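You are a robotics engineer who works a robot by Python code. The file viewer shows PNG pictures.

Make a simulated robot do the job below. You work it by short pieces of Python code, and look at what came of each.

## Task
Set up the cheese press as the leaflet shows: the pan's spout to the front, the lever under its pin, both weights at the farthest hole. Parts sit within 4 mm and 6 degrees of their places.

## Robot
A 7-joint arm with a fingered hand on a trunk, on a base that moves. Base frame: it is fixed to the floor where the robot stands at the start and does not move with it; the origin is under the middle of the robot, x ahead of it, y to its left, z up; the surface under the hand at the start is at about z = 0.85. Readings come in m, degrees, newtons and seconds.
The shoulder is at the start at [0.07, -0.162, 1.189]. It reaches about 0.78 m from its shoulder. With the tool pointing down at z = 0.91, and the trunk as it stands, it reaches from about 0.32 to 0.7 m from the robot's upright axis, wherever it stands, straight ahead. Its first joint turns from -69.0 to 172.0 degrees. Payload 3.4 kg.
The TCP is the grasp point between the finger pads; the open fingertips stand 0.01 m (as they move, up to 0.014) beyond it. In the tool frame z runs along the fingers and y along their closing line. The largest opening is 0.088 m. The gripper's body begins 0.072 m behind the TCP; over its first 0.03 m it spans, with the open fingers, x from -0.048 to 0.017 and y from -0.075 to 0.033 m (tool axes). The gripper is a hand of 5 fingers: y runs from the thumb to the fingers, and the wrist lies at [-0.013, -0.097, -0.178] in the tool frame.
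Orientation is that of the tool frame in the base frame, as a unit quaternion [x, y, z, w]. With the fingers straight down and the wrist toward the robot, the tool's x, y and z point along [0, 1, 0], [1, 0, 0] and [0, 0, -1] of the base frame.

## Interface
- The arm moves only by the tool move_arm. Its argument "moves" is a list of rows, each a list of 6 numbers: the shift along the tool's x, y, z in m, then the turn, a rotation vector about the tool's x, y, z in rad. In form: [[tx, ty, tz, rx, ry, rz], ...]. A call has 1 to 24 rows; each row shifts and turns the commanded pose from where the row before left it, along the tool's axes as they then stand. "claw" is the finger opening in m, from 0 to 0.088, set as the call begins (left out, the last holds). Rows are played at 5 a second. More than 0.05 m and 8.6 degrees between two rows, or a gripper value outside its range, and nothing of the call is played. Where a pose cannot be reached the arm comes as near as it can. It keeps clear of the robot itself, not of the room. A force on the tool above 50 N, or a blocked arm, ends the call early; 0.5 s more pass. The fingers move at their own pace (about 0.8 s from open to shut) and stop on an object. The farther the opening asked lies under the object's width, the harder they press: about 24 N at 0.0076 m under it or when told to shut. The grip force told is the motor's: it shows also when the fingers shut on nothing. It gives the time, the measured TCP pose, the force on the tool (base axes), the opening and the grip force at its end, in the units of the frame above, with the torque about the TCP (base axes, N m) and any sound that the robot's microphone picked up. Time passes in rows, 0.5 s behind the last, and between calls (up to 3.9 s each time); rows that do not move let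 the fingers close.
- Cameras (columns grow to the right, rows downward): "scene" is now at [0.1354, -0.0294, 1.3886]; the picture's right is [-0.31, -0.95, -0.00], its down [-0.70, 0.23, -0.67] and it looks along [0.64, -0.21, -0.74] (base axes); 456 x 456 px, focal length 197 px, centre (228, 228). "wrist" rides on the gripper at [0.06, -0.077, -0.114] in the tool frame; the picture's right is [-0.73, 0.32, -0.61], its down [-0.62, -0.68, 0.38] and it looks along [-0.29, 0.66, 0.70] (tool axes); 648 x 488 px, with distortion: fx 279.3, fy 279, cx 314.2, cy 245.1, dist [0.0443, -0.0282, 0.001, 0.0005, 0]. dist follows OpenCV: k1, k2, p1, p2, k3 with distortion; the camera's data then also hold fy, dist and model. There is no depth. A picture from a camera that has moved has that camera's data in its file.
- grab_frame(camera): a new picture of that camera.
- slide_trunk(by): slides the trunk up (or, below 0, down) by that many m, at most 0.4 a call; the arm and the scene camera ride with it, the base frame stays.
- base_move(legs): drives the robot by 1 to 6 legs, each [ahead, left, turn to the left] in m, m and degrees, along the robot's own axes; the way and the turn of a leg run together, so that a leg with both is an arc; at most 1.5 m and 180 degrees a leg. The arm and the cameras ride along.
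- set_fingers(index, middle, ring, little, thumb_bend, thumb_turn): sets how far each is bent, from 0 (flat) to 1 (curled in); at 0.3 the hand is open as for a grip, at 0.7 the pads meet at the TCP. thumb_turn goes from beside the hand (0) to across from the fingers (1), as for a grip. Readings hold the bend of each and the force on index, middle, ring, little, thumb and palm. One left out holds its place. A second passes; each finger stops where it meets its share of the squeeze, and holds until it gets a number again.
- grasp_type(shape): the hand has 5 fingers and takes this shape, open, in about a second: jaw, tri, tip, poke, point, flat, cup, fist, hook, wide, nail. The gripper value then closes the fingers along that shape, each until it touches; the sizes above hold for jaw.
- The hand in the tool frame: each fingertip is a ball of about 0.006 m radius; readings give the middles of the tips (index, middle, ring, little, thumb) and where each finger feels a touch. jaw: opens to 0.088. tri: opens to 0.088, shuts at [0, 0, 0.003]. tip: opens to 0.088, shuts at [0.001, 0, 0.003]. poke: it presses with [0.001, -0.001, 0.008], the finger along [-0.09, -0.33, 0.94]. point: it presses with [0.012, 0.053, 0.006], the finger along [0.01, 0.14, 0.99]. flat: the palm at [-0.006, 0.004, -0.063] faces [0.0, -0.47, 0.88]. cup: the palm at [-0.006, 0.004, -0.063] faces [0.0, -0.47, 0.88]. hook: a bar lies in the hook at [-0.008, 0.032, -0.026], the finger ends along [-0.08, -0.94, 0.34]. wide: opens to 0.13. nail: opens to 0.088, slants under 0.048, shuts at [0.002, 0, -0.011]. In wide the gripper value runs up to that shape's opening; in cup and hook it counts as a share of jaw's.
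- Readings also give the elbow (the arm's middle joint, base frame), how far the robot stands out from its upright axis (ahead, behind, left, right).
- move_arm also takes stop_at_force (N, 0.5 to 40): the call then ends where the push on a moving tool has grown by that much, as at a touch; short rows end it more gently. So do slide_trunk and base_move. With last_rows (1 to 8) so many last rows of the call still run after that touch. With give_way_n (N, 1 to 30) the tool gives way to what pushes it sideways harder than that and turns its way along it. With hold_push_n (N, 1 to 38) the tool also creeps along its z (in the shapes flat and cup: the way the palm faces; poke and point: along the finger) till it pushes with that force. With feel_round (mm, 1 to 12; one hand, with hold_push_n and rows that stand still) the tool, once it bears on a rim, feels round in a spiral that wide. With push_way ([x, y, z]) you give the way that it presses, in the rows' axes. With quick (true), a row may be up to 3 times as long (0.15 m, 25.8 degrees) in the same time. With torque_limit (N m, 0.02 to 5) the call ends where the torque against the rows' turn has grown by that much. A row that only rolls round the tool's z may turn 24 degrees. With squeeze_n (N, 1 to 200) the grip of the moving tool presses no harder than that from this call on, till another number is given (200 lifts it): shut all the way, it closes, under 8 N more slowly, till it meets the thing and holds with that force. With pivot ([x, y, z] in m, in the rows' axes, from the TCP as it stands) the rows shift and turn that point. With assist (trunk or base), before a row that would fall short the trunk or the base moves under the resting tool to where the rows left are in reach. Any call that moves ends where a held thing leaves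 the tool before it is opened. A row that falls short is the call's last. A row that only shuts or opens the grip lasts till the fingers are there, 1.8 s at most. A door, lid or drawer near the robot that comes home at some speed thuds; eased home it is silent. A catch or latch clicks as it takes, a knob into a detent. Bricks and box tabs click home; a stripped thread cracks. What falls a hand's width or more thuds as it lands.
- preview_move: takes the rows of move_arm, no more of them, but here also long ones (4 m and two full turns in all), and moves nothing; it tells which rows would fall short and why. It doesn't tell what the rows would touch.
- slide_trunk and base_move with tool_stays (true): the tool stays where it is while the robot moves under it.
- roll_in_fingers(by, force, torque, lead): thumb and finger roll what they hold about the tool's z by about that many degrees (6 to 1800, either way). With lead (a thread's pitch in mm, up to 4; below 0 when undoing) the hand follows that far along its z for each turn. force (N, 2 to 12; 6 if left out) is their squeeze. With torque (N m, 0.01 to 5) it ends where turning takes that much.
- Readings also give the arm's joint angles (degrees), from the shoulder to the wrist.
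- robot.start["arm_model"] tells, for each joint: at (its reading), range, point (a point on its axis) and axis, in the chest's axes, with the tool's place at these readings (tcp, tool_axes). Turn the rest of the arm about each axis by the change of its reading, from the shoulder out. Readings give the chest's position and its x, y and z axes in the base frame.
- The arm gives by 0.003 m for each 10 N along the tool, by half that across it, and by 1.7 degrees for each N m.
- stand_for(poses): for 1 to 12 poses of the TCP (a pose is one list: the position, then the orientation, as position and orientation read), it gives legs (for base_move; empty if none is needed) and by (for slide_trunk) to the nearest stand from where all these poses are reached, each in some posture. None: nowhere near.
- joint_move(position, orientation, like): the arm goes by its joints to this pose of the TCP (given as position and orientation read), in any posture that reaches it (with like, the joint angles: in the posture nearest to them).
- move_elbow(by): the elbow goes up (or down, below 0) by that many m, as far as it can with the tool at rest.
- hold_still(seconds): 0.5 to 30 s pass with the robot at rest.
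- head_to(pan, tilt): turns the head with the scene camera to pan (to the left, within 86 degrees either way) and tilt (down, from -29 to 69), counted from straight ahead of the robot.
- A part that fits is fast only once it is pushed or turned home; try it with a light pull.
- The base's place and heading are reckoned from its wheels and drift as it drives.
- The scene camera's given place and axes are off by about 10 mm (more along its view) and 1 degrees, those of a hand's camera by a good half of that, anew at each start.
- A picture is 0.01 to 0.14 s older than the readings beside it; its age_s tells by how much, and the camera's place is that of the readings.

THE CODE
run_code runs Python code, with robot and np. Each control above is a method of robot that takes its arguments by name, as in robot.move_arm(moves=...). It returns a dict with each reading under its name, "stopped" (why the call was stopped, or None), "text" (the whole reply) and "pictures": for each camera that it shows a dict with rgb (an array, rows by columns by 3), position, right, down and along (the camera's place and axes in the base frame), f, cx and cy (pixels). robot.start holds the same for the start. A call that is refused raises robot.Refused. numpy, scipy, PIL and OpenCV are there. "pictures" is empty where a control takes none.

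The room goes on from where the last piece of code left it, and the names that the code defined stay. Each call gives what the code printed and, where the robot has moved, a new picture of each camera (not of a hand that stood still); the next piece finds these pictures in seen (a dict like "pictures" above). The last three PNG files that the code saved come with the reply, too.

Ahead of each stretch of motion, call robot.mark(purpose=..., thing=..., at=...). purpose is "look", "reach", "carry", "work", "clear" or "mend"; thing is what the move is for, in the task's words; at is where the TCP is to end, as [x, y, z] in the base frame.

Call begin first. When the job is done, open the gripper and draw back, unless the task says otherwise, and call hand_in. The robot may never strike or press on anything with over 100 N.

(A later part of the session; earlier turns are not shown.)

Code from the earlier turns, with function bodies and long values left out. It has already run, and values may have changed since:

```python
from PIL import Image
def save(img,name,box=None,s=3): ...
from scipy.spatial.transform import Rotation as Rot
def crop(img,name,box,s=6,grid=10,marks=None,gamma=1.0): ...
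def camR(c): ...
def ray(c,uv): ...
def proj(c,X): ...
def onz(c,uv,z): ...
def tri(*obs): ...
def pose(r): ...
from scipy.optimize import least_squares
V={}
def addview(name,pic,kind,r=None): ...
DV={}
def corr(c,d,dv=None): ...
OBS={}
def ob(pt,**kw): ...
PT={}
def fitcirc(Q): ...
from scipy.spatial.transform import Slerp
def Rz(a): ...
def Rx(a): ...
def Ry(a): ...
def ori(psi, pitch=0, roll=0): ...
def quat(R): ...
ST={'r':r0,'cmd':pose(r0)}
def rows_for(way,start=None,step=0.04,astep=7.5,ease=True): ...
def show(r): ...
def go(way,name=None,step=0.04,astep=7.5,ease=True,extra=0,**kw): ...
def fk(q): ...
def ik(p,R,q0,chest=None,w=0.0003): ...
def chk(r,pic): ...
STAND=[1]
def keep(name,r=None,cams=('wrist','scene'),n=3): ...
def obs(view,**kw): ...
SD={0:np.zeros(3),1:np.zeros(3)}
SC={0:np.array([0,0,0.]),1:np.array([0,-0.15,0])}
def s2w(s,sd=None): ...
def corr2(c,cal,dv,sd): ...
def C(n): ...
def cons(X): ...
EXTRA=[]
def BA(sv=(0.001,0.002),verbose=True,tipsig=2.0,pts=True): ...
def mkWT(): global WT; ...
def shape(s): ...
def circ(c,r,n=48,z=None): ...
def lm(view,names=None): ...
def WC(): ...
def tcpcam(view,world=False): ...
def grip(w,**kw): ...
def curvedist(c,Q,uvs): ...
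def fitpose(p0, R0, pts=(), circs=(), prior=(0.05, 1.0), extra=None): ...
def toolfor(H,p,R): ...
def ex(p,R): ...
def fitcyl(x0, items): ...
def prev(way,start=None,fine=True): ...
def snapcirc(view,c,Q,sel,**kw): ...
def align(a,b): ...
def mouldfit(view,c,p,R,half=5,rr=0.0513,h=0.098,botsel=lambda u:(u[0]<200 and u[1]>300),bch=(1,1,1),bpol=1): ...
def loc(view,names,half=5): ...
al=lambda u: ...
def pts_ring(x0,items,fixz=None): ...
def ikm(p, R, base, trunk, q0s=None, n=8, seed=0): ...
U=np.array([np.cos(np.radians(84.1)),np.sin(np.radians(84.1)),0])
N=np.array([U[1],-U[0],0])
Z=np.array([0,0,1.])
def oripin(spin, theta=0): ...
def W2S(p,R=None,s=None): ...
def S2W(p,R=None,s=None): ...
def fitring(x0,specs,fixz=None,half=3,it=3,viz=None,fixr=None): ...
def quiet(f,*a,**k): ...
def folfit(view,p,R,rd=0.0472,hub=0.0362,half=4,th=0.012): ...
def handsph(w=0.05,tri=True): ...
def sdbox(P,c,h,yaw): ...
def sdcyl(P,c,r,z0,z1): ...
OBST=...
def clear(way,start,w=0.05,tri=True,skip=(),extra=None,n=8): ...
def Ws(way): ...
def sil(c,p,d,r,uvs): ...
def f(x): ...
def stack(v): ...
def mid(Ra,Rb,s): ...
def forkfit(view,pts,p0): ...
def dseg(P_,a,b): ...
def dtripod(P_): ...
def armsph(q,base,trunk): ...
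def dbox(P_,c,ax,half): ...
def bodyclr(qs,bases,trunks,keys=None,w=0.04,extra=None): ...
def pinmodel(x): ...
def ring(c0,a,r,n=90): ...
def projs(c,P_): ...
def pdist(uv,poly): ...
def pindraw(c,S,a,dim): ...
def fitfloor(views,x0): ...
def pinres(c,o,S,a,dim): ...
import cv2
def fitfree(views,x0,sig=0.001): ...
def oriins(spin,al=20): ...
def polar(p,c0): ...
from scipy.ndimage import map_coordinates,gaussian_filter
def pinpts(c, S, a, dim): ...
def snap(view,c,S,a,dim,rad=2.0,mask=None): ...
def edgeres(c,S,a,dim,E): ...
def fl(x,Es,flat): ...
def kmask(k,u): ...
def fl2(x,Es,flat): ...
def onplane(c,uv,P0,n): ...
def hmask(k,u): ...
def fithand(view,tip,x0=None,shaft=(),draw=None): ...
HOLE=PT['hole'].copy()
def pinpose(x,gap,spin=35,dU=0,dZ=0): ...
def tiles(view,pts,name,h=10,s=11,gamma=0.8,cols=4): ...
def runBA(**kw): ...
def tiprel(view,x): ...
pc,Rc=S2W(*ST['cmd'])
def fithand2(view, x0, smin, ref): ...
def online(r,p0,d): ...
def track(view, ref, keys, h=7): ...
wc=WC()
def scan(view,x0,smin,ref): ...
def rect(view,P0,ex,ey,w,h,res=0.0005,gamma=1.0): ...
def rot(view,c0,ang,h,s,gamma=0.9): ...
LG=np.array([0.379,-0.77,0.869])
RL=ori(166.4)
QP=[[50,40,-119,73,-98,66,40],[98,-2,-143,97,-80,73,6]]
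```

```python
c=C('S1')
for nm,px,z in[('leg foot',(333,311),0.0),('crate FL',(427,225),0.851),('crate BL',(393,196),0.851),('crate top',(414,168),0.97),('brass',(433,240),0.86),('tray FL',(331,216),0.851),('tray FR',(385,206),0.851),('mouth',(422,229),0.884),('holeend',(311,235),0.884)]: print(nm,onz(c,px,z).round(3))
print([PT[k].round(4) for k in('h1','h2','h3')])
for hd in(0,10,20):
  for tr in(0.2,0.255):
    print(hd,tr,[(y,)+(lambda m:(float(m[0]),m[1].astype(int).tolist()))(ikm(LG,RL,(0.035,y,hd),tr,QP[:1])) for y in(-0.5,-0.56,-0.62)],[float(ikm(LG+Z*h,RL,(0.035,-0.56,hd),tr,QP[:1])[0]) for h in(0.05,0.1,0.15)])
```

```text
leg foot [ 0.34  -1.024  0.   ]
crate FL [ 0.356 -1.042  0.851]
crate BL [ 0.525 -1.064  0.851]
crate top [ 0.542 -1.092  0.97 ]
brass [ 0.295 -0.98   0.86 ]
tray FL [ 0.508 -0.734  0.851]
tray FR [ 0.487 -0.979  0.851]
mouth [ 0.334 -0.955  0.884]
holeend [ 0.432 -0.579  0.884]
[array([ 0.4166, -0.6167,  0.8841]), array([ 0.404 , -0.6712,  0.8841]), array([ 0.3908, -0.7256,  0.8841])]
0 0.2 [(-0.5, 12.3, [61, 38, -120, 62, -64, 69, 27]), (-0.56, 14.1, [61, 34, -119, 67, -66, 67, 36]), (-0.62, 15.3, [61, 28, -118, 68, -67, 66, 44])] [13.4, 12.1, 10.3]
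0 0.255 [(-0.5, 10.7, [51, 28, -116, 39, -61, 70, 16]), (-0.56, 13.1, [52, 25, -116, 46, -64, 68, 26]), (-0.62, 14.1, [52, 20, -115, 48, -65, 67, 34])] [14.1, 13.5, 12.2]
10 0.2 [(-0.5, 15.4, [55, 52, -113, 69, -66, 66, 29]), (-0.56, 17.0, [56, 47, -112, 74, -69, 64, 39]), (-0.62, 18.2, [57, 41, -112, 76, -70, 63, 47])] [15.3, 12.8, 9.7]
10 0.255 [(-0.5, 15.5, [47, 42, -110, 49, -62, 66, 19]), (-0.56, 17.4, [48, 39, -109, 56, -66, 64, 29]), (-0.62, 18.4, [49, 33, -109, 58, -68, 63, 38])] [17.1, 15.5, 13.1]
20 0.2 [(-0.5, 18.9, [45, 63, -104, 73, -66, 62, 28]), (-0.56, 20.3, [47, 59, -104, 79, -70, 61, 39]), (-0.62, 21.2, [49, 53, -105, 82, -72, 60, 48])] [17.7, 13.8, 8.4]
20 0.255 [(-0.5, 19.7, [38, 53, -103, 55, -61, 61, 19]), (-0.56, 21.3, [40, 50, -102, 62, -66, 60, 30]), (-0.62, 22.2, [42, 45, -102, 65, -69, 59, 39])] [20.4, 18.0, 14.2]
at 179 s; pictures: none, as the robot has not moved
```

```python
pc,_=S2W(*ST['cmd']);t0=pc-N*0.025;t1=pc-N*0.05+Z*0.045-U*0.02
robot.mark(purpose='clear',thing='pin',at=t1.tolist())
r=go(Ws([(t0,Rc),(t1,Rc)]),step=0.025,claw=0.0)
qn=np.array(r['joint angles']);bs=[(-0.009+0.044*s,0.152-0.732*s,-1.5) for s in np.linspace(0,1,30)]
OBST.pop('pin',None);OBST['knob']=lambda P_:dseg(P_,HOLE,HOLE-N*0.015)-0.012
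cl=bodyclr([qn]*30,bs,[0.238]*30);print(cl)
if min(v[0] for v in cl.values())>0.015:
    robot.mark(purpose='reach',thing='lever',at=LG.tolist())
    r=robot.base_move(legs=[[0.063,-0.731,0]]);ST['r']=r;ST['cmd']=pose(r);show(r);print(r['robot x, y, heading'])
    STAND[0]=6;SD[6]=SD[5].copy();SC[6]=SC[5].copy();keep('55')
    Image.fromarray(V['S55']['rgb']).resize((1000,1000),Image.BICUBIC).save('a.png')
```

```text
t 180.3 p [0.3421 0.0613 1.1343] err mm [-0.  -2.   0.7] deg [-0.2  0.2 -0.1] F [-0.3, 0.6, 0.5] T [-0.01, -0.02, 0.0] w 0.0 g 5.3 ff [0.0, 0.0, 0.0, 0.1, 0.1, 0.0] stopped None
   q [96.0, 36.1, -118.9, 112.9, -75.8, 72.5, -26.3] elbow [0.3116, -0.1835, 1.4419] chest [-0.0099, 0.1497, 1.426]
   > joints allow a turn about the tool's z of: [70.0, -200.0]
{'post': (0.069, 0, 22), 'mould': (0.129, 4, 18), 'pusher': (0.066, 4, 18), 'knob': (0.06, 0, 18)}
t 184.9 p [ 0.3863 -0.6577  1.1331] err mm [0. 0. 0.] deg [0. 0. 0.] F [-0.2, 0.5, 0.2] T [-0.03, 0.01, 0.02] w 0.0 g 5.0 ff [0.0, 0.0, 0.0, 0.0, 0.1, 0.0] stopped None
   q [95.9, 35.9, -118.9, 112.8, -75.7, 72.5, -26.3] elbow [0.3567, -0.9001, 1.4412] chest [0.0322, -0.5713, 1.4271]
[0.0306, -0.5707, -1.5]
at 185 s; pictures: scene, wrist, a.png
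```

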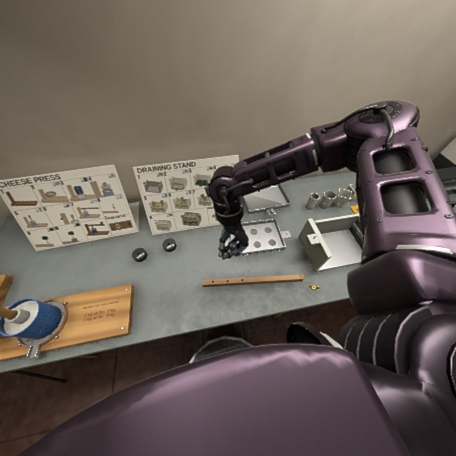

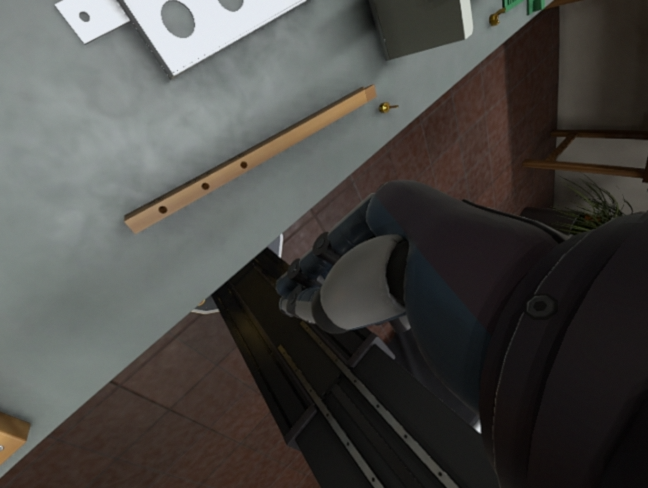

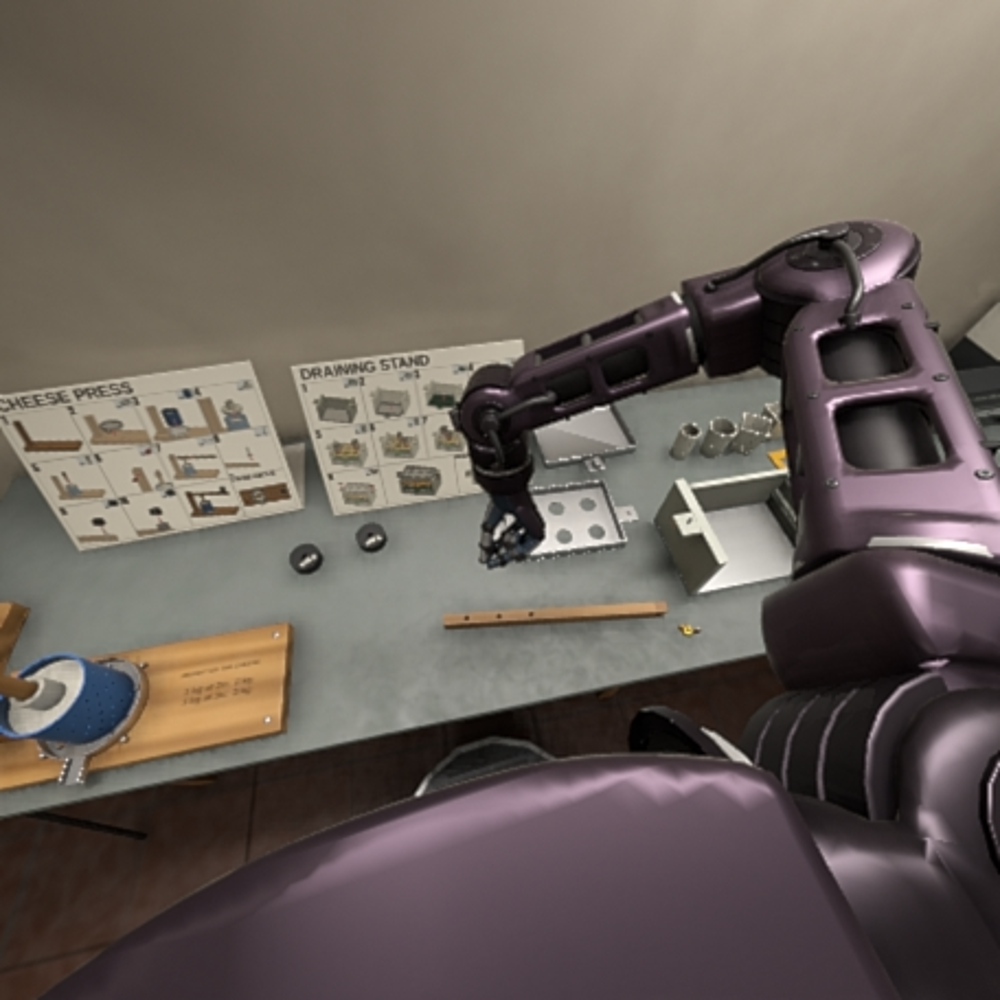

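```python
nn=['h1','h2','h3','scrFR','scrBR','bFR','bBR','w1','w2']
crop(V['W55']['rgb'],'a.png',(110,150,270,245),6.4,grid=10,gamma=0.8,marks=lm('W55',nn))
crop(V['W55']['rgb'],'b.png',(330,72,400,128),14,grid=5,gamma=0.7)
crop(V['S55']['rgb'],'c.png',(110,232,320,340),5,grid=10,gamma=0.8,marks=lm('S55',nn))
for k in nn: print(k,proj(C('S55'),PT[k]).round(1),proj(C('W55'),PT[k]).round(1))
```

```text
h1 [211.3 281.2] [159.3 213.8]
h2 [226.  280.3] [202.4 189.8]
h3 [240.7 279.6] [241.6 168.5]
scrFR [121.4 327.1] [ -4.3 449.3]
scrBR [125.2 288.4] [-85.7 382.2]
bFR [126.8 332. ] [ 22.6 443.4]
bBR [130.8 282.9] [-92.3 362.4]
w1 [137.9 252.7] [565.3 236. ]
w2 [168.3 242.9] [-31.8 177.9]
at 185 s; pictures: a.png, b.png, c.png
```

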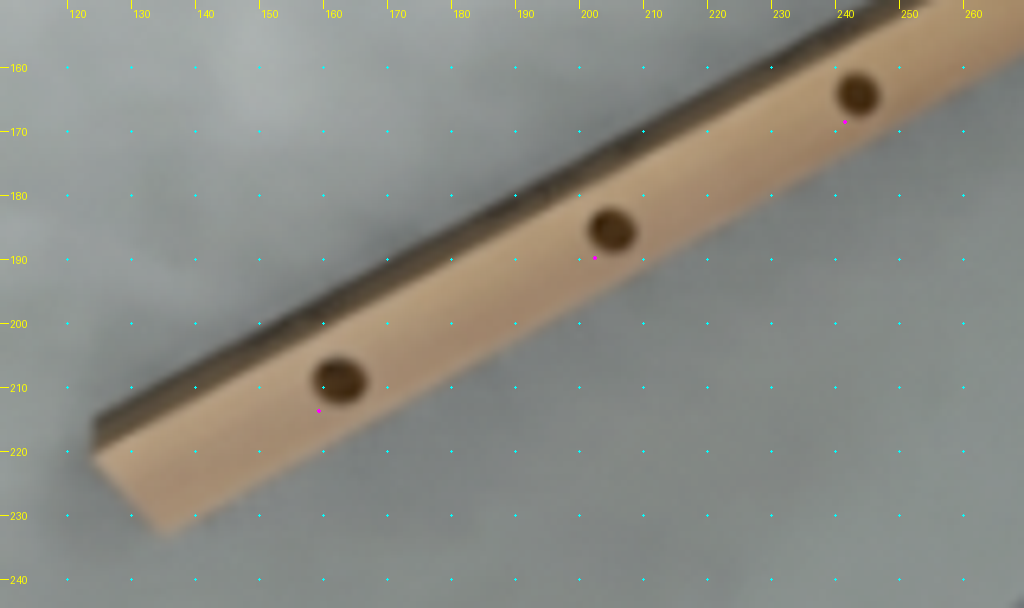

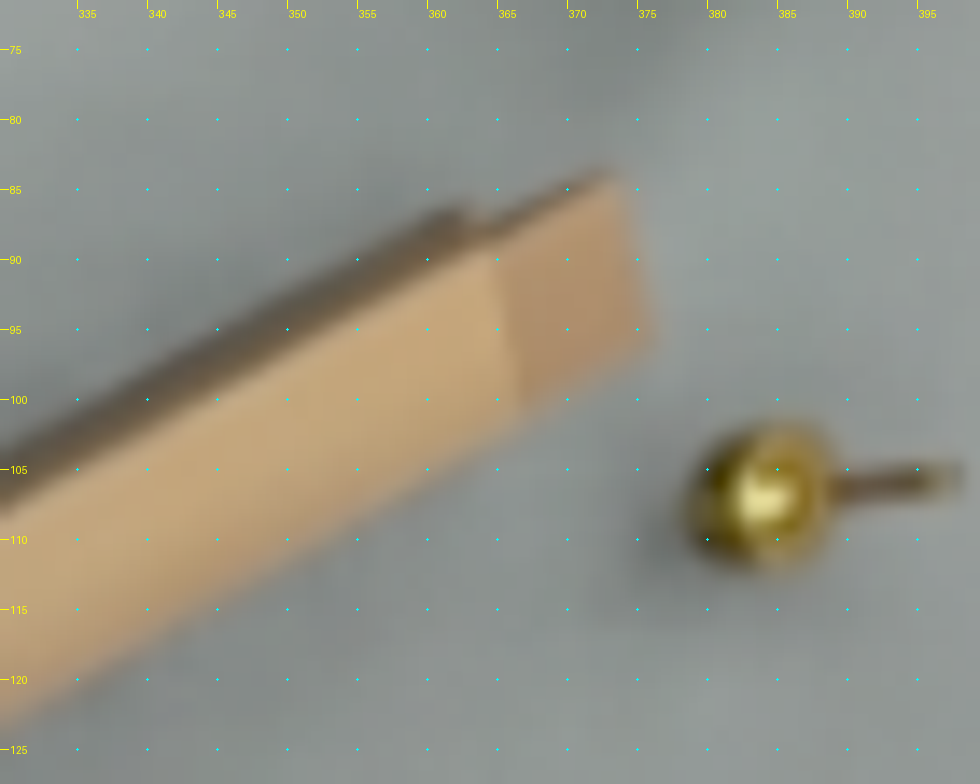

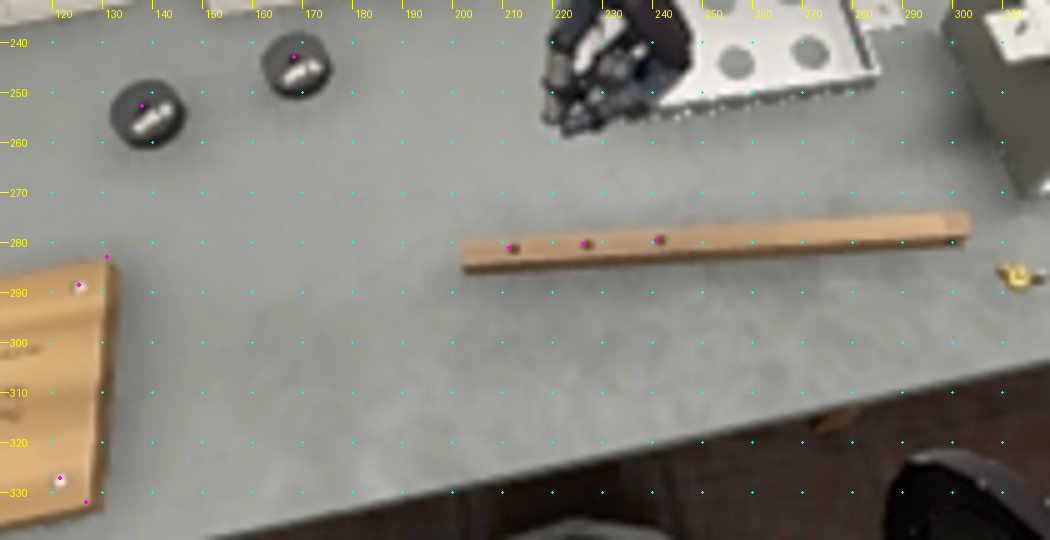

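```python
obs('W55',h1=(162.6,208.9),h2=(205.1,185.4),h3=(243.6,164.3),lA=(123.7,220.9),lB=(135.4,233.6),lC=(373.8,84.2),lD=(376.3,96.2))
obs('S55',h1=(212.2,281.3),h2=(226.9,280.4),h3=(241.5,279.6),scrFR=(121.5,327.7),scrBR=(125.4,288.9),lA=(201.6,279.6),lB=(201.6,284.3),lC=(303.2,273.8),lD=(303.8,278.3))
EXTRA.append(lambda X:np.array([X[k][2]-X['h2'][2] for k in('lA','lB','lC','lD')])/0.0003)
runBA(verbose=False);print(SD[6],DV['W55']*1000,DV['S55']*1000)
for v in('W55','S55'): print({k:(proj(C(v),PT[k])-OBS[k][v]).round(1).tolist() for k in OBS if v in OBS[k]})
zt=PT['h2'][2];cw=C('W55')
L={k:onz(cw,OBS[k]['W55'],zt) for k in('h1','h2','h3','lA','lB','lC','lD')};L['sC']=onz(cw,(364.6,89.3),zt);L['sD']=onz(cw,(366.8,101.3),zt)
dl=((L['lC']+L['lD'])-(L['lA']+L['lB']));dl/=np.linalg.norm(dl);nl=np.cross(Z,dl);print(zt,np.degrees(np.arctan2(dl[1],dl[0])))
for k in L: print(k,L[k].round(4),(np.array([(L[k]-L['h1'])@dl,(L[k]-L['h1'])@nl])*1000).round(1))
o,d=ray(cw,(124.0,214.7));t=(L['lA']-o)[:2]@d[:2]/(d[:2]@d[:2]);print('bottom',o+t*d)
crop(V['S1']['rgb'],'a.png',(395,218,440,246),22,grid=5,gamma=0.7)
```

```text
[0.0019 0.0008 0.0069] [-0.243   0.6801  0.8055  0.139   0.466  -0.2581] [ 0.251  -0.6764 -0.267  -1.0283 -0.3289 -0.2198]
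{'h1': [-0.0, 0.1], 'h2': [-0.1, -0.0], 'h3': [0.0, -0.0], 'lA': [-0.0, 0.0], 'lB': [-0.0, 0.0], 'lC': [0.2, -0.0], 'lD': [-0.0, 0.0]}
{'scrFR': [0.1, -0.0], 'scrBR': [-0.1, -0.0], 'h1': [0.1, -0.0], 'h2': [0.1, -0.0], 'h3': [0.1, -0.0], 'lA': [0.1, 0.0], 'lB': [0.2, 0.0], 'lC': [-0.5, 0.1], 'lD': [0.0, -0.1]}
0.8810860571719917 -103.16053613387199
h1 [ 0.4177 -0.6198  0.8811] [0. 0.]
h2 [ 0.4051 -0.6743  0.8811] [55.9  0.1]
h3 [ 0.3921 -0.7287  0.8811] [111.9  -0.1]
lA [ 0.4354 -0.5829  0.8811] [-39.9   8.8]
lB [ 0.4176 -0.5791  0.8811] [-39.6  -9.4]
lC [ 0.3458 -0.9639  0.8811] [351.5   8.3]
lD [ 0.329  -0.96    0.8811] [351.4  -8.9]
sC [ 0.3502 -0.9451  0.8811] [332.2   8.4]
sD [ 0.3341 -0.9403  0.8811] [331.1  -8.4]
bottom [ 0.4352 -0.5831  0.8513]
at 185 s; pictures: a.png
```

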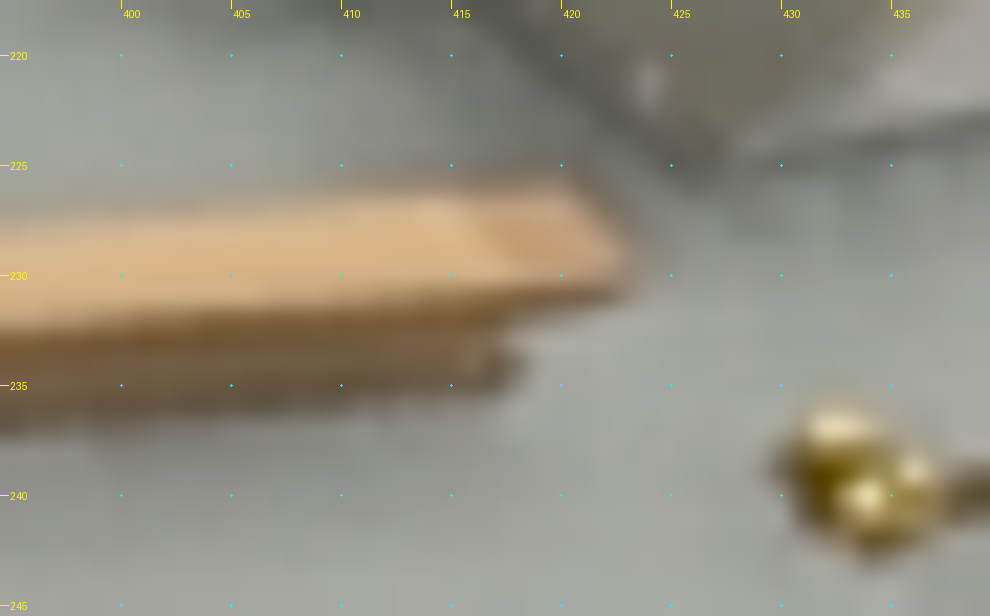

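```python
LG=L['h1']+dl*0.153;LG[2]=0.869;psiL=np.degrees(np.arctan2(dl[1],dl[0]))-90;RL=ori(psiL);print(LG,psiL)
B6=(*S2W([0.0306,-0.5707,0])[:2],-1.5+np.degrees(SD[6][2]));print(B6)
pc,Rc=S2W(*ST['cmd']);sl=Slerp([0,1],Rot.from_matrix([Rc,RL]));pre=LG+Z*0.05
way=[(pc+(pre-pc)*s,sl(min(1,t)).as_matrix()) for s,t in((0.3,0.3),(0.6,0.65),(0.85,0.95),(1,1))]
for w in way+[(LG,RL)]: print(ikm(*w,B6,0.238,[r['joint angles']])[:2])
if prev(Ws(way+[(LG,RL)])):
    robot.mark(purpose='reach',thing='lever',at=LG.tolist())
    r=go(Ws(way),claw=0.042,squeeze_n=16);keep('56');print(r['fingertips'])
    cw=C('W56');crop(V['W56']['rgb'],'a.png',(0,0,648,488),1.6,grid=40,gamma=0.8,marks=[proj(cw,L[k]) for k in L])
```

```text
[ 0.3829 -0.7688  0.869 ] -193.16053613387197
(np.float64(0.03743845924713851), np.float64(-0.5695386795145572), np.float64(-1.106099220713893))
(np.float64(13.8), array([  91.,   34., -128.,  105.,  -73.,   67.,   -4.]))
(np.float64(13.5), array([  80.,   34., -126.,   93.,  -70.,   68.,   22.]))
(np.float64(13.7), array([  69.,   33., -122.,   78.,  -66.,   67.,   40.]))
(np.float64(13.8), array([  64.,   32., -120.,   69.,  -66.,   67.,   39.]))
(np.float64(13.3), array([  55.,   26., -117.,   52.,  -65.,   68.,   30.]))
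16 rows: every row is in reach
t 191.2 p [ 0.3731 -0.7732  0.9194] err mm [-1.6 -0.9  0.4] deg [0.1 0.1 0.1] F [0.4, 0.3, -0.1] T [-0.01, 0.01, 0.06] w 0.0415 g 0.0 ff [0.0, 0.1, 0.2, 0.0, 0.0, 0.1] stopped None
   q [68.1, 32.2, -126.2, 72.3, -61.4, 64.0, 38.7] elbow [0.3426, -0.8877, 1.3015] chest [0.0327, -0.5728, 1.4184]
   > joints allow a turn about the tool's z of: [200.0, -150.0]
[[0.0081, 0.0279, 0.0037], [-0.0072, 0.0258, 0.0036], [-0.0206, -0.0059, -0.0456], [-0.0308, -0.008, -0.0514], [-0.0003, -0.0281, 0.0024]]
at 191 s; pictures: scene, wrist, a.png
```

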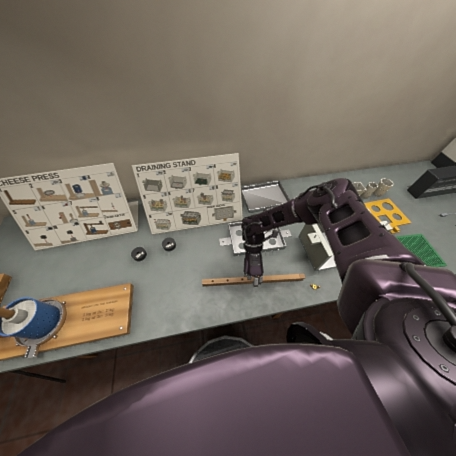

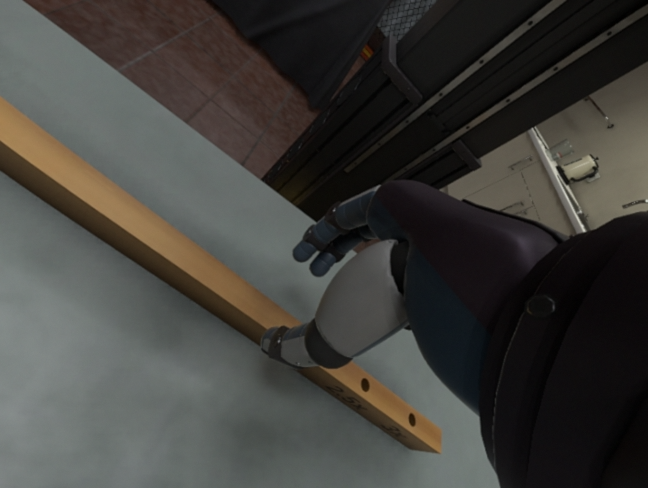

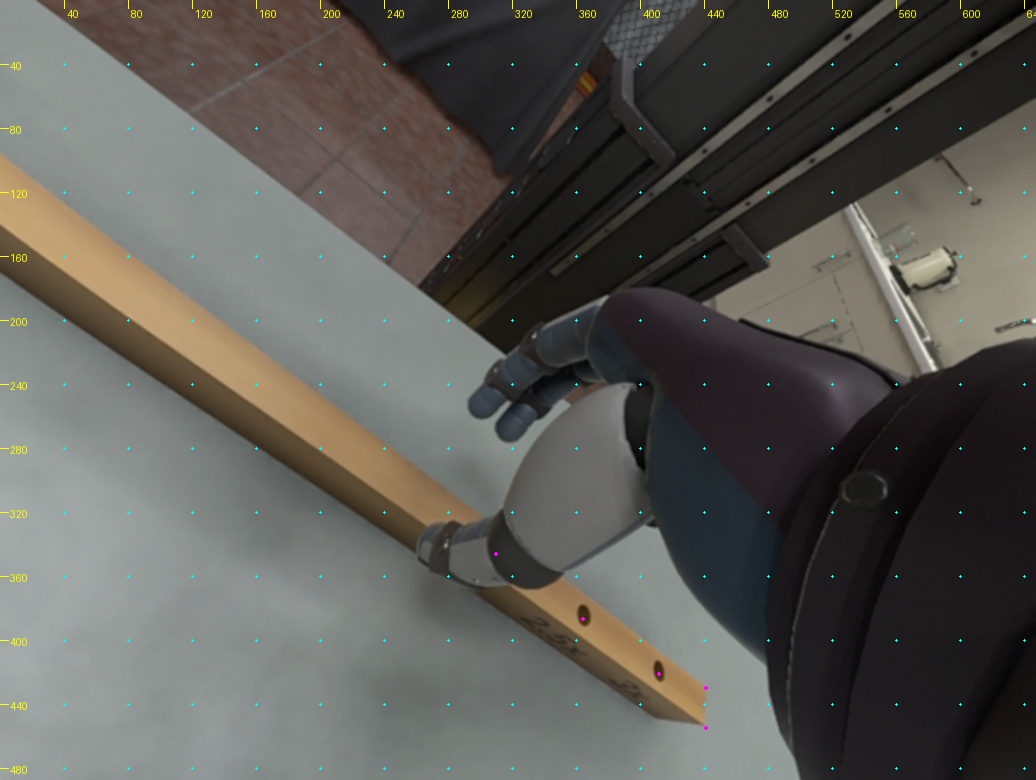

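```python
obs('W56',h1=(411.7,418.9),h2=(364.8,384.3),lA=(440.8,453.0),lB=(440.9,429.0))
runBA(verbose=False);cw=C('W56');print({k:(proj(cw,PT[k])-OBS[k]['W56']).round(1).tolist() for k in OBS if 'W56' in OBS[k]},DV['W56']*1000)
tc=tcpcam('W56',True);LG2=PT['h1']+dl*0.153;LG2[2]=0.869;print(tc[1].T@(LG2-tc[0]),PT['h1'],tc[1].T@dl)
pc,Rc=S2W(*ST['cmd']);d=LG2-tc[0];tg=pc+d
r=go(Ws([(tg+Z*0.015,Rc),(tg,Rc)]),step=0.015,stop_at_force=6)
if not r['stopped']:
    r=grip(0.0,squeeze_n=16);keep('57',cams=('wrist',))
```

```text
{'h1': [-0.1, 0.1], 'h2': [-0.1, 0.1], 'lA': [0.0, 0.1], 'lB': [0.1, -0.3]} [ 0.4453 -0.1161 -0.013   0.1719 -0.2104  0.1587]
[-0.0015 -0.0002  0.0508] [ 0.4175 -0.6196  0.8813] [ 1.      0.0004 -0.0024]
t 193.8 p [ 0.3736 -0.77    0.8675] err mm [-1.6  0.7 -0.7] deg [ 0.2 -0.   0.2] F [-0.3, 0.1, -0.9] T [0.02, 0.01, 0.03] w 0.0415 g 0.0 ff [0.1, 0.0, 0.1, 0.1, 0.0, 0.1] stopped None
   q [59.4, 26.1, -124.0, 56.9, -59.7, 64.4, 31.1] elbow [0.3344, -0.8564, 1.2631] chest [0.0326, -0.5726, 1.4184]
   > joints allow a turn about the tool's z of: [210.0, -150.0]
t 195.6 p [ 0.3736 -0.7699  0.8671] err mm [-1.6  0.8 -1.1] deg [ 0.2 -0.   0.1] F [-0.2, -0.3, 1.1] T [-0.01, 0.04, 0.01] w 0.0128 g 16.2 ff [7.5, 5.4, 0.1, 0.1, 13.1, 0.0] stopped None
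   q [59.4, 26.1, -124.0, 56.8, -59.7, 64.3, 31.1] elbow [0.3344, -0.8564, 1.2631] chest [0.0327, -0.5727, 1.4184]
   > mean force: [-0.05, 0.02, 0.25]
   > touch: [[0.0067, 0.0076, 0.0039], [-0.0066, 0.008, 0.0029], -, -, [-0.0007, -0.0096, 0.0017]]
   > joints allow a turn about the tool's z of: [210.0, -150.0]
   tips [[0.0071, 0.0105, 0.0037], [-0.0076, 0.0112, 0.0031], [-0.0205, -0.0066, -0.0483], [-0.0308, -0.0068, -0.0534], [0.0008, -0.0143, 0.0016]] [0.65, 0.65, 0.97, 0.98, 0.63, 1.0]
at 196 s; pictures: scene, wrist
```

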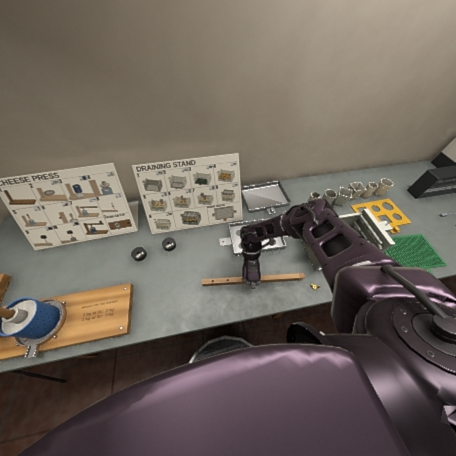

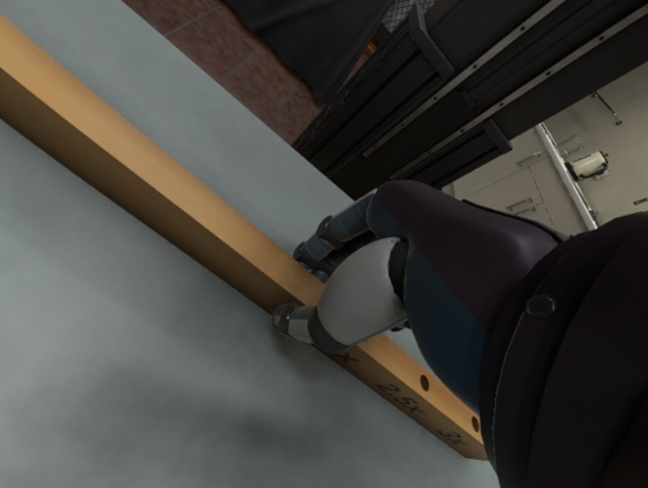

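```python
HOLE=PT['hole'].copy();PIN=HOLE+N*0.0238;HF=PIN-U*0.336;HF[2]=1.098;print(PIN,HF)
q=np.array(r['joint angles'])
path=[((0.383,-0.769,0.93),-193.2,0),((0.40,-0.74,1.0),-178,5),((0.44,-0.70,1.04),-140,18),((0.46,-0.68,1.07),-100,22),((0.45,-0.69,1.10),-55,12),((0.425,-0.73,1.13),-5.9,0)]
for p,ps,pt in path:
    m=ikm(p,ori(ps,pt),B6,0.23,[q]);q=m[1];R=ori(ps,pt);e=np.array(p)-R[:,0]*0.193;t=np.array(p)+R[:,0]*0.199
    print(ps,m[0],m[1],'end r',np.hypot(e[0]-B6[0],e[1]-B6[1]).round(2),'tip',t.round(2))
QL=[q]
for b in[(0.03,-0.03,0),(0.06,-0.03,0),(0.06,0.03,0),(0.03,0.0,0)]:
    print(b,'lever',[(lambda m:(float(m[0]),m[1].astype(int).tolist()))(ikm(PIN-U*d+Z*h,ori(-5.9),b,0.23,QL)) for d,h in((0.183,0.003),(0.26,0.05))])
    for tr in(0.1,0.2):
      print('  tr',tr,'peg',[float(ikm([0.588,0.166,0.945],ori(ps),b,tr,QL)[0]) for ps in(0,30,50,80)],'w2',[float(ikm([0.633,-0.48,0.873],ori(ps),b,tr,QL)[0]) for ps in(-40,-10,20)],'hf',[float(ikm(HF+Z*0.1,ori(ps),b,tr,QL)[0]) for ps in(-40,-6,30,50)])
```

```text
[0.453  0.0682 1.083 ] [ 0.4185 -0.266   1.098 ]
-193.2 13.6 [  67.   34. -121.   74.  -65.   67.   41.] end r 0.39 tip [ 0.34 -0.96  0.93]
-178 7.0 [  82.   25. -134.   78.  -54.   74.   34.] end r 0.36 tip [ 0.41 -0.94  1.  ]
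-140 -9.4 [  91.    3. -147.   77.  -53.   81.   12.] end r 0.28 tip [ 0.57 -0.85  1.04]
-100 -11.7 [  99.   -6. -147.   91.  -75.   81.    2.] end r 0.24 tip [ 0.66 -0.71  1.07]
-55 -1.0 [ 106.   -1. -147.  119. -111.   81.   -3.] end r 0.34 tip [ 0.61 -0.58  1.1 ]
-5.9 3.3 [  95.   53. -127.  141. -153.   76.  -71.] end r 0.51 tip [ 0.45 -0.53  1.13]
(0.03, -0.03, 0) lever [(5.8, [96, 27, -137, 131, -152, 75, -48]), (4.2, [95, 54, -126, 140, -152, 75, -72])]
  tr 0.1 peg [3.3, 12.5, 9.5, -16.0] w2 [32.4, -3.9, -7.6] hf [0.9, 2.4, 11.9, -8.7]
  tr 0.2 peg [-4.9, -0.6, -4.0, -18.9] w2 [-10.4, -12.6, -19.3] hf [0.0, 0.0, 9.3, -8.2]
(0.06, -0.03, 0) lever [(3.0, [99, 21, -144, 136, -154, 78, -37]), (-2.1, [104, 49, -140, 144, -155, 74, -61])]
  tr 0.1 peg [6.5, 15.3, 17.4, -12.0] w2 [35.8, -0.5, -2.5] hf [-2.1, -2.5, 6.6, -7.4]
  tr 0.2 peg [-0.8, 8.3, 6.6, -14.6] w2 [-4.4, -7.0, -14.2] hf [-6.0, -6.4, 3.3, -8.0]
(0.06, 0.03, 0) lever [(1.5, [86, 48, -129, 138, -162, 79, -64]), (0.0, [71, 75, -101, 144, -155, 73, -92])]
  tr 0.1 peg [16.0, 26.5, 28.0, -11.0] w2 [26.7, -2.3, -10.7] hf [0.7, 3.3, -1.2, -17.7]
  tr 0.2 peg [12.9, 21.4, 21.5, -4.8] w2 [-11.7, -14.9, -22.2] hf [-7.5, 0.0, -0.8, 8.0]
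(0.03, 0.0, 0) lever [(5.1, [92, 38, -132, 132, -156, 76, -58]), (4.6, [86, 64, -115, 139, -152, 74, -84])]
  tr 0.1 peg [9.9, 18.6, 13.8, -15.2] w2 [-0.5, -7.7, -11.5] hf [-2.2, 0.0, 4.1, -13.6]
  tr 0.2 peg [0.0, 10.2, -2.0, -17.6] w2 [-13.8, -16.3, -23.0] hf [-0.5, 2.4, 5.5, -12.9]
at 196 s; pictures: none, as the robot has not moved
```

```python
q=np.array(r['joint angles'])
path=[((0.383,-0.769,0.93),-193.2,0),((0.40,-0.74,1.0),-178,-10),((0.44,-0.70,1.04),-140,-22),((0.46,-0.68,1.07),-100,-25),((0.46,-0.69,1.10),-55,-15),((0.46,-0.70,1.13),-5.9,0)]
for p,ps,pt in path:
    m=ikm(p,ori(ps,pt),B6,0.23,[q]);q=m[1];print(ps,m[0],m[1])
QL=[[100,20,-130,110,-130,65,-60]]
for x in(-0.08,-0.03,0.02):
  for y in(-0.15,-0.05,0.05):
    print(x,y,[(tr,[float(ikm(PIN-U*d+Z*h,ori(-5.9),(x,y,0),tr,QL)[0]) for d,h in((0.183,0.003),(0.26,0.05))]) for tr in(0.0,0.08,0.16,0.24)])
```

```text
-193.2 13.6 [  67.   34. -121.   74.  -65.   67.   41.]
-178 14.7 [  80.   35. -124.   96.  -78.   66.   51.]
-140 15.0 [  90.   30. -128.  105.  -92.   66.   33.]
-100 14.8 [  95.   28. -129.  108.  -98.   66.   -0.]
-55 12.2 [ 104.   26. -135.  117. -111.   68.  -30.]
-5.9 9.1 [ 100.   42. -130.  133. -147.   72.  -65.]
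-0.08 -0.15 [(0.0, [16.3, 16.7]), (0.08, [17.6, 17.4]), (0.16, [16.9, 16.6]), (0.24, [16.3, 15.6])]
-0.08 -0.05 [(0.0, [16.7, 14.5]), (0.08, [17.0, 15.7]), (0.16, [16.2, 15.8]), (0.24, [16.6, 17.1])]
-0.08 0.05 [(0.0, [15.3, 12.2]), (0.08, [16.4, 15.4]), (0.16, [17.5, 18.8]), (0.24, [16.1, 22.9])]
-0.03 -0.15 [(0.0, [18.1, 15.9]), (0.08, [17.6, 16.6]), (0.16, [13.6, 14.9]), (0.24, [13.2, 12.4])]
-0.03 -0.05 [(0.0, [16.1, 12.5]), (0.08, [15.2, 13.2]), (0.16, [13.1, 12.3]), (0.24, [11.8, 11.5])]
-0.03 0.05 [(0.0, [12.8, 8.2]), (0.08, [13.0, 11.3]), (0.16, [12.9, 14.8]), (0.24, [10.4, 18.7])]
0.02 -0.15 [(0.0, [18.0, 13.5]), (0.08, [17.3, 8.1]), (0.16, [13.9, 8.0]), (0.24, [10.3, 8.6])]
0.02 -0.05 [(0.0, [9.2, 7.7]), (0.08, [6.9, 1.9]), (0.16, [10.0, 1.8]), (0.24, [7.2, 6.0])]
0.02 0.05 [(0.0, [5.2, 2.9]), (0.08, [2.7, 4.6]), (0.16, [6.0, 4.5]), (0.24, [4.4, 9.9])]
at 196 s; pictures: none, as the robot has not moved
```

```python
robot.mark(purpose='carry',thing='lever',at=(PIN-U*0.183).tolist())
pc,Rc=S2W(*ST['cmd'])
r=go(Ws([(pc+Z*0.06,Rc)]),step=0.02);keep('58',cams=('wrist',));print(r['fingertips'])
a=V['W57']['rgb'].astype(float);b=V['W58']['rgb'].astype(float);Image.fromarray(np.dstack([a[...,0],b[...,0],b[...,0]]).astype(np.uint8)).resize((1037,781)).save('a.png')
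```

```text
t 196.7 p [ 0.375 -0.771  0.927] err mm [-0.2 -0.3 -1.2] deg [ 0.1 -0.2  0.1] F [0.2, 0.3, -1.1] T [-0.01, 0.0, -0.03] w 0.0104 g 15.8 ff [8.0, 7.2, 0.0, 0.0, 15.3, 0.0] stopped None
   q [69.1, 33.1, -125.6, 74.2, -62.3, 64.6, 40.0] elbow [0.3405, -0.8875, 1.3057] chest [0.0328, -0.5728, 1.4184]
   > touch: [[0.0074, 0.0083, 0.0044], [-0.0081, 0.0076, 0.003], -, -, [-0.0019, -0.0091, 0.0016]]
   > joints allow a turn about the tool's z of: [220.0, -150.0]
[[0.0071, 0.0105, 0.0037], [-0.0078, 0.0106, 0.0034], [-0.0212, -0.0059, -0.0549], [-0.031, -0.0047, -0.0594], [-0.0004, -0.0143, 0.0015]]
at 197 s; pictures: scene, wrist, a.png
```

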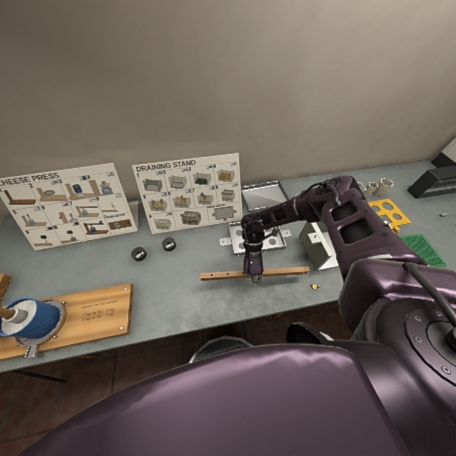

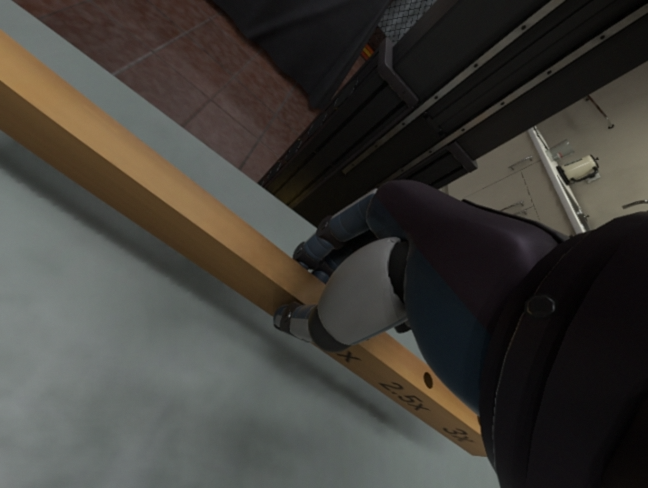

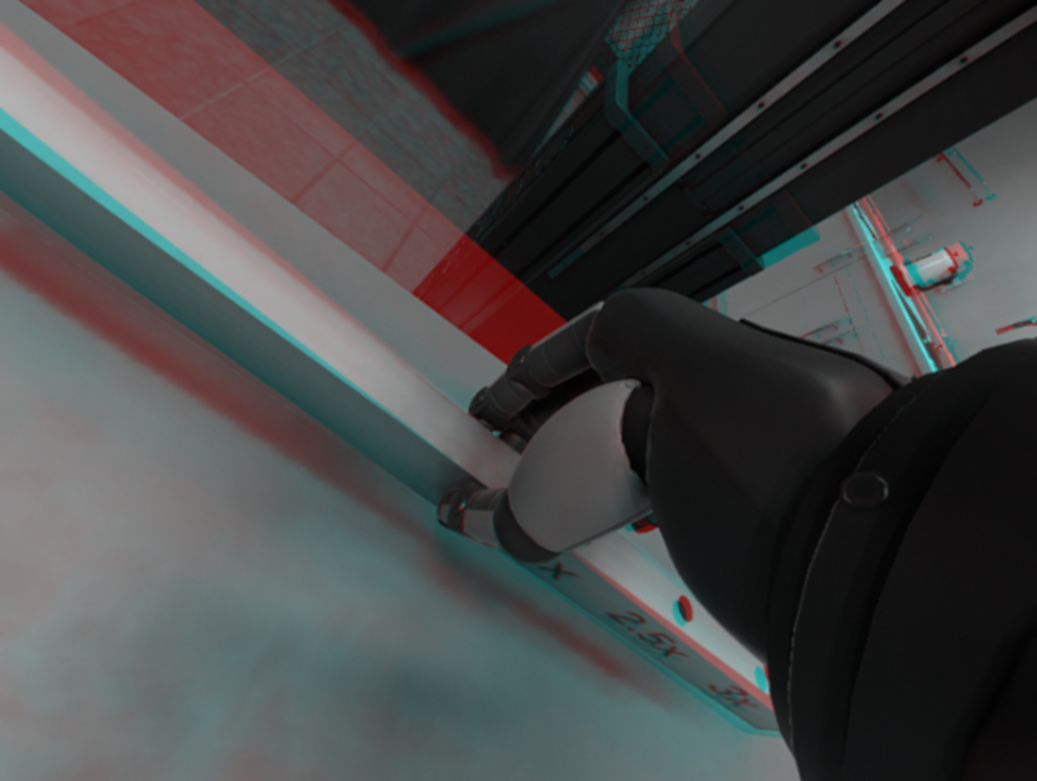

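```python
path=[((0.40,-0.745,1.0),-180,-10),((0.435,-0.70,1.045),-140,-22),((0.455,-0.68,1.075),-100,-24),((0.48,-0.675,1.11),-55,-14),((0.51,-0.68,1.135),-7.0,0)]
way=Ws([(np.array(p),ori(ps,pt)) for p,ps,pt in path])
rows=rows_for(way,step=0.04,astep=8.3,ease=True);print(len(rows))
if prev(way):
    r=go(way,astep=8.3,name='59');print(r['fingertips'])
```

```text
25
20 rows: every row is in reach
t 202.9 p [ 0.5016 -0.6863  1.1353] err mm [-0.4 -1.9  0.3] deg [-0.3  0.2 -0. ] F [-0.2, -0.5, -1.3] T [0.05, -0.02, -0.01] w 0.0097 g 15.5 ff [9.6, 6.4, 0.1, 0.1, 15.9, 0.1] stopped None
   q [102.8, 33.3, -131.4, 121.8, -140.7, 65.1, -65.4] elbow [0.3607, -0.8918, 1.468] chest [0.0315, -0.5727, 1.4245]
   > touch: [[0.0082, 0.0071, 0.004], [-0.0066, 0.0075, 0.003], -, -, [-0.0007, -0.0104, 0.0031]]
   > joints allow a turn about the tool's z of: [110.0, -50.0]
[[0.008, 0.0101, 0.0044], [-0.0071, 0.0108, 0.0038], [-0.0209, -0.0038, -0.0555], [-0.0311, -0.0045, -0.0598], [-0.0004, -0.0154, 0.0031]]
at 203 s; pictures: scene, wrist
```

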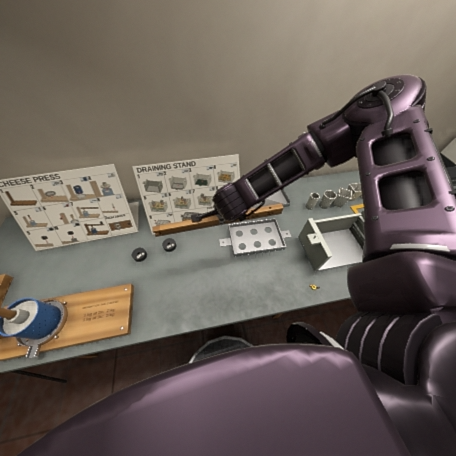

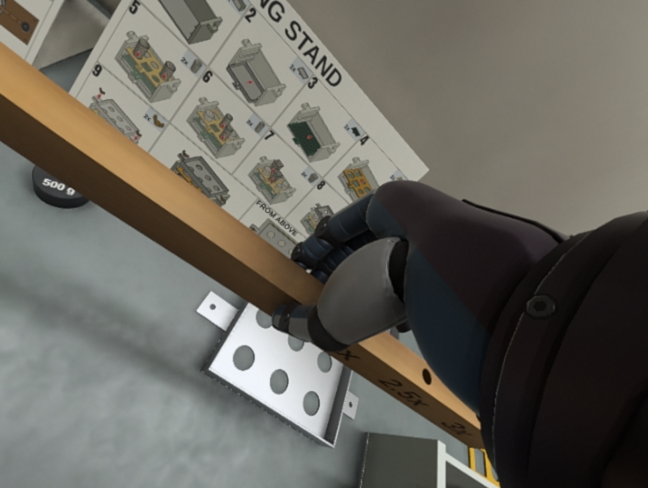

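```python
LW,LH=0.018,0.030
def levpose(x):
    # lever frame in tool: origin at mid-section under the grip (0.153 from h1); X to mouth, Y to finger side, Z down
    return x[:3],Rot.from_rotvec(x[3:6]).as_matrix()
def levpts(x):
    o,R=levpose(x);out=[]
    for k,y,z,ss in(('tb',1,-1,np.linspace(0.012,0.135,22)),('tf',-1,-1,np.r_[np.linspace(0.012,0.14,22),np.linspace(-0.13,-0.065,8)]),('bf',-1,1,np.r_[np.linspace(0.02,0.15,22),np.linspace(-0.17,-0.06,12)]),('tb',1,-1,np.linspace(-0.085,-0.06,4))):
        for s_ in ss:
            P1=o+R@np.array([s_,y*LW/2,z*LH/2]);out.append((k,P1,P1+R[:,0]*0.002))
    return out
def snapL(view,x,rad):
    im=gaussian_filter(V[view]['rgb'].astype(float),(0.6,0.6,0));E=[];ts=np.arange(-rad-0.5,rad+0.51,0.1)
    for i,(k,P1,P2) in enumerate(levpts(x)):
        u=proj(wc,P1);t=proj(wc,P2)-u;t/=np.linalg.norm(t);n=np.array([-t[1],t[0]])
        if not(rad+3<u[0]<470 and 3<u[1]<480):continue
        pr=np.mean([[map_coordinates(im[:,:,ch],[(u[1]+n[1]*ts+t[1]*o),(u[0]+n[0]*ts+t[0]*o)],order=3,prefilter=False,mode='nearest') for ch in range(3)] for o in(-2,0,2)],0)
        if k!='tf': pr=np.array([(pr[0]-pr[2])*1.5,pr.mean(0)*0.5])
        g=np.linalg.norm(pr[:,10:]-pr[:,:-10],axis=0);j=g.argmax()
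        if 0<j<len(g)-1 and g[j]>3:E.append((i,k,u+n*ts[j+5]))
    return E
def resL(x,E):
    M=levpts(x);P1=proj(wc,np.array([M[e[0]][1] for e in E]));P2=proj(wc,np.array([M[e[0]][2] for e in E]));t=P2-P1;t/=np.linalg.norm(t,axis=1)[:,None];uv=np.array([e[2] for e in E])
    return (uv-P1)[:,0]*-t[:,1]+(uv-P1)[:,1]*t[:,0]
def fitlev(view,h2,x0,rads=(9,4,2,1.5),draw=None,extra=None):
    x=x0.copy()
    def f(x,E):
        o,R=levpose(x);res=[resL(x,E)/0.5,(proj(wc,o+R@np.array([-0.097,0,-LH/2]))-h2)/0.3,[(o[1]+0.001)/0.0007,x[3]/0.05]]
        if extra: res.append(extra(o,R))
        return np.concatenate(res)
    for rad in rads:
        E=snapL(view,x,rad);s=least_squares(f,x,args=(E,),loss='cauchy',x_scale=[1e-3]*3+[.01]*3);x=s.x
    o,R=levpose(x);print(view,'o',(o*1000).round(1),'rot deg',np.degrees(x[3:]).round(2),'tip',((o+R[:,0]*0.1985)*1000).round(1),len(E),np.median(np.abs(s.fun)).round(2))
    if draw: crop(V[view]['rgb'],draw,(0,0,500,488),2,grid=0,gamma=0.8,marks=[proj(wc,m[1]) for m in levpts(x)]+[proj(wc,o+R@np.array([-0.097,0,-LH/2]))])
    return x
def blob(view,u,h=9):
    x0,y0=int(u[0])-h,int(u[1])-h;a=V[view]['rgb'][y0:y0+2*h+1,x0:x0+2*h+1].astype(float).mean(2);t=(np.median(a)+a.min())/2;w=np.clip((t-a)/(t-a.min())*3+0.5,0,1);Y,X=np.mgrid[:2*h+1,:2*h+1];return np.array([x0+(w*X).sum()/w.sum(),y0+(w*Y).sum()/w.sum()])
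wc=WC()
xl=np.array([0,-0.001,0.002,0,0,0.0])
l57=fitlev('W57',blob('W57',(424,382)),xl);l58=fitlev('W58',blob('W58',(428,380)),l57);l59=fitlev('W59',blob('W59',(427,376)),l58,draw='a.png')
p,R=tcpcam('W59',True);o,Rl=levpose(l59);ends=[p+R@(o+Rl@np.array([s_,y*LW/2,-LH/2])) for s_ in(0.1985,-0.193) for y in(1,-1)];print(np.array(ends))
crop(V['S59']['rgb'],'b.png',(140,190,300,250),6.4,grid=10,gamma=0.8,marks=[proj(C('S59'),e) for e in ends])
```

```text
W57 o [-2.  -0.6  4.4] rot deg [-0.08  0.15  0.  ] tip [196.5  -0.6   3.9] 89 0.01
W58 o [-1.3 -0.4  4.8] rot deg [ 0.49 -1.34 -0.77] tip [197.2  -3.1   9.4] 89 0.01
W59 o [-3.9 -0.8  4.9] rot deg [ 0.05 -1.08 -2.32] tip [194.4  -8.9   8.7] 87 0.2
[[ 0.534  -0.4872  1.1412]
 [ 0.5161 -0.4857  1.1413]
 [ 0.5016 -0.8773  1.1507]
 [ 0.4837 -0.8758  1.1507]]
at 203 s; pictures: a.png, b.png
```

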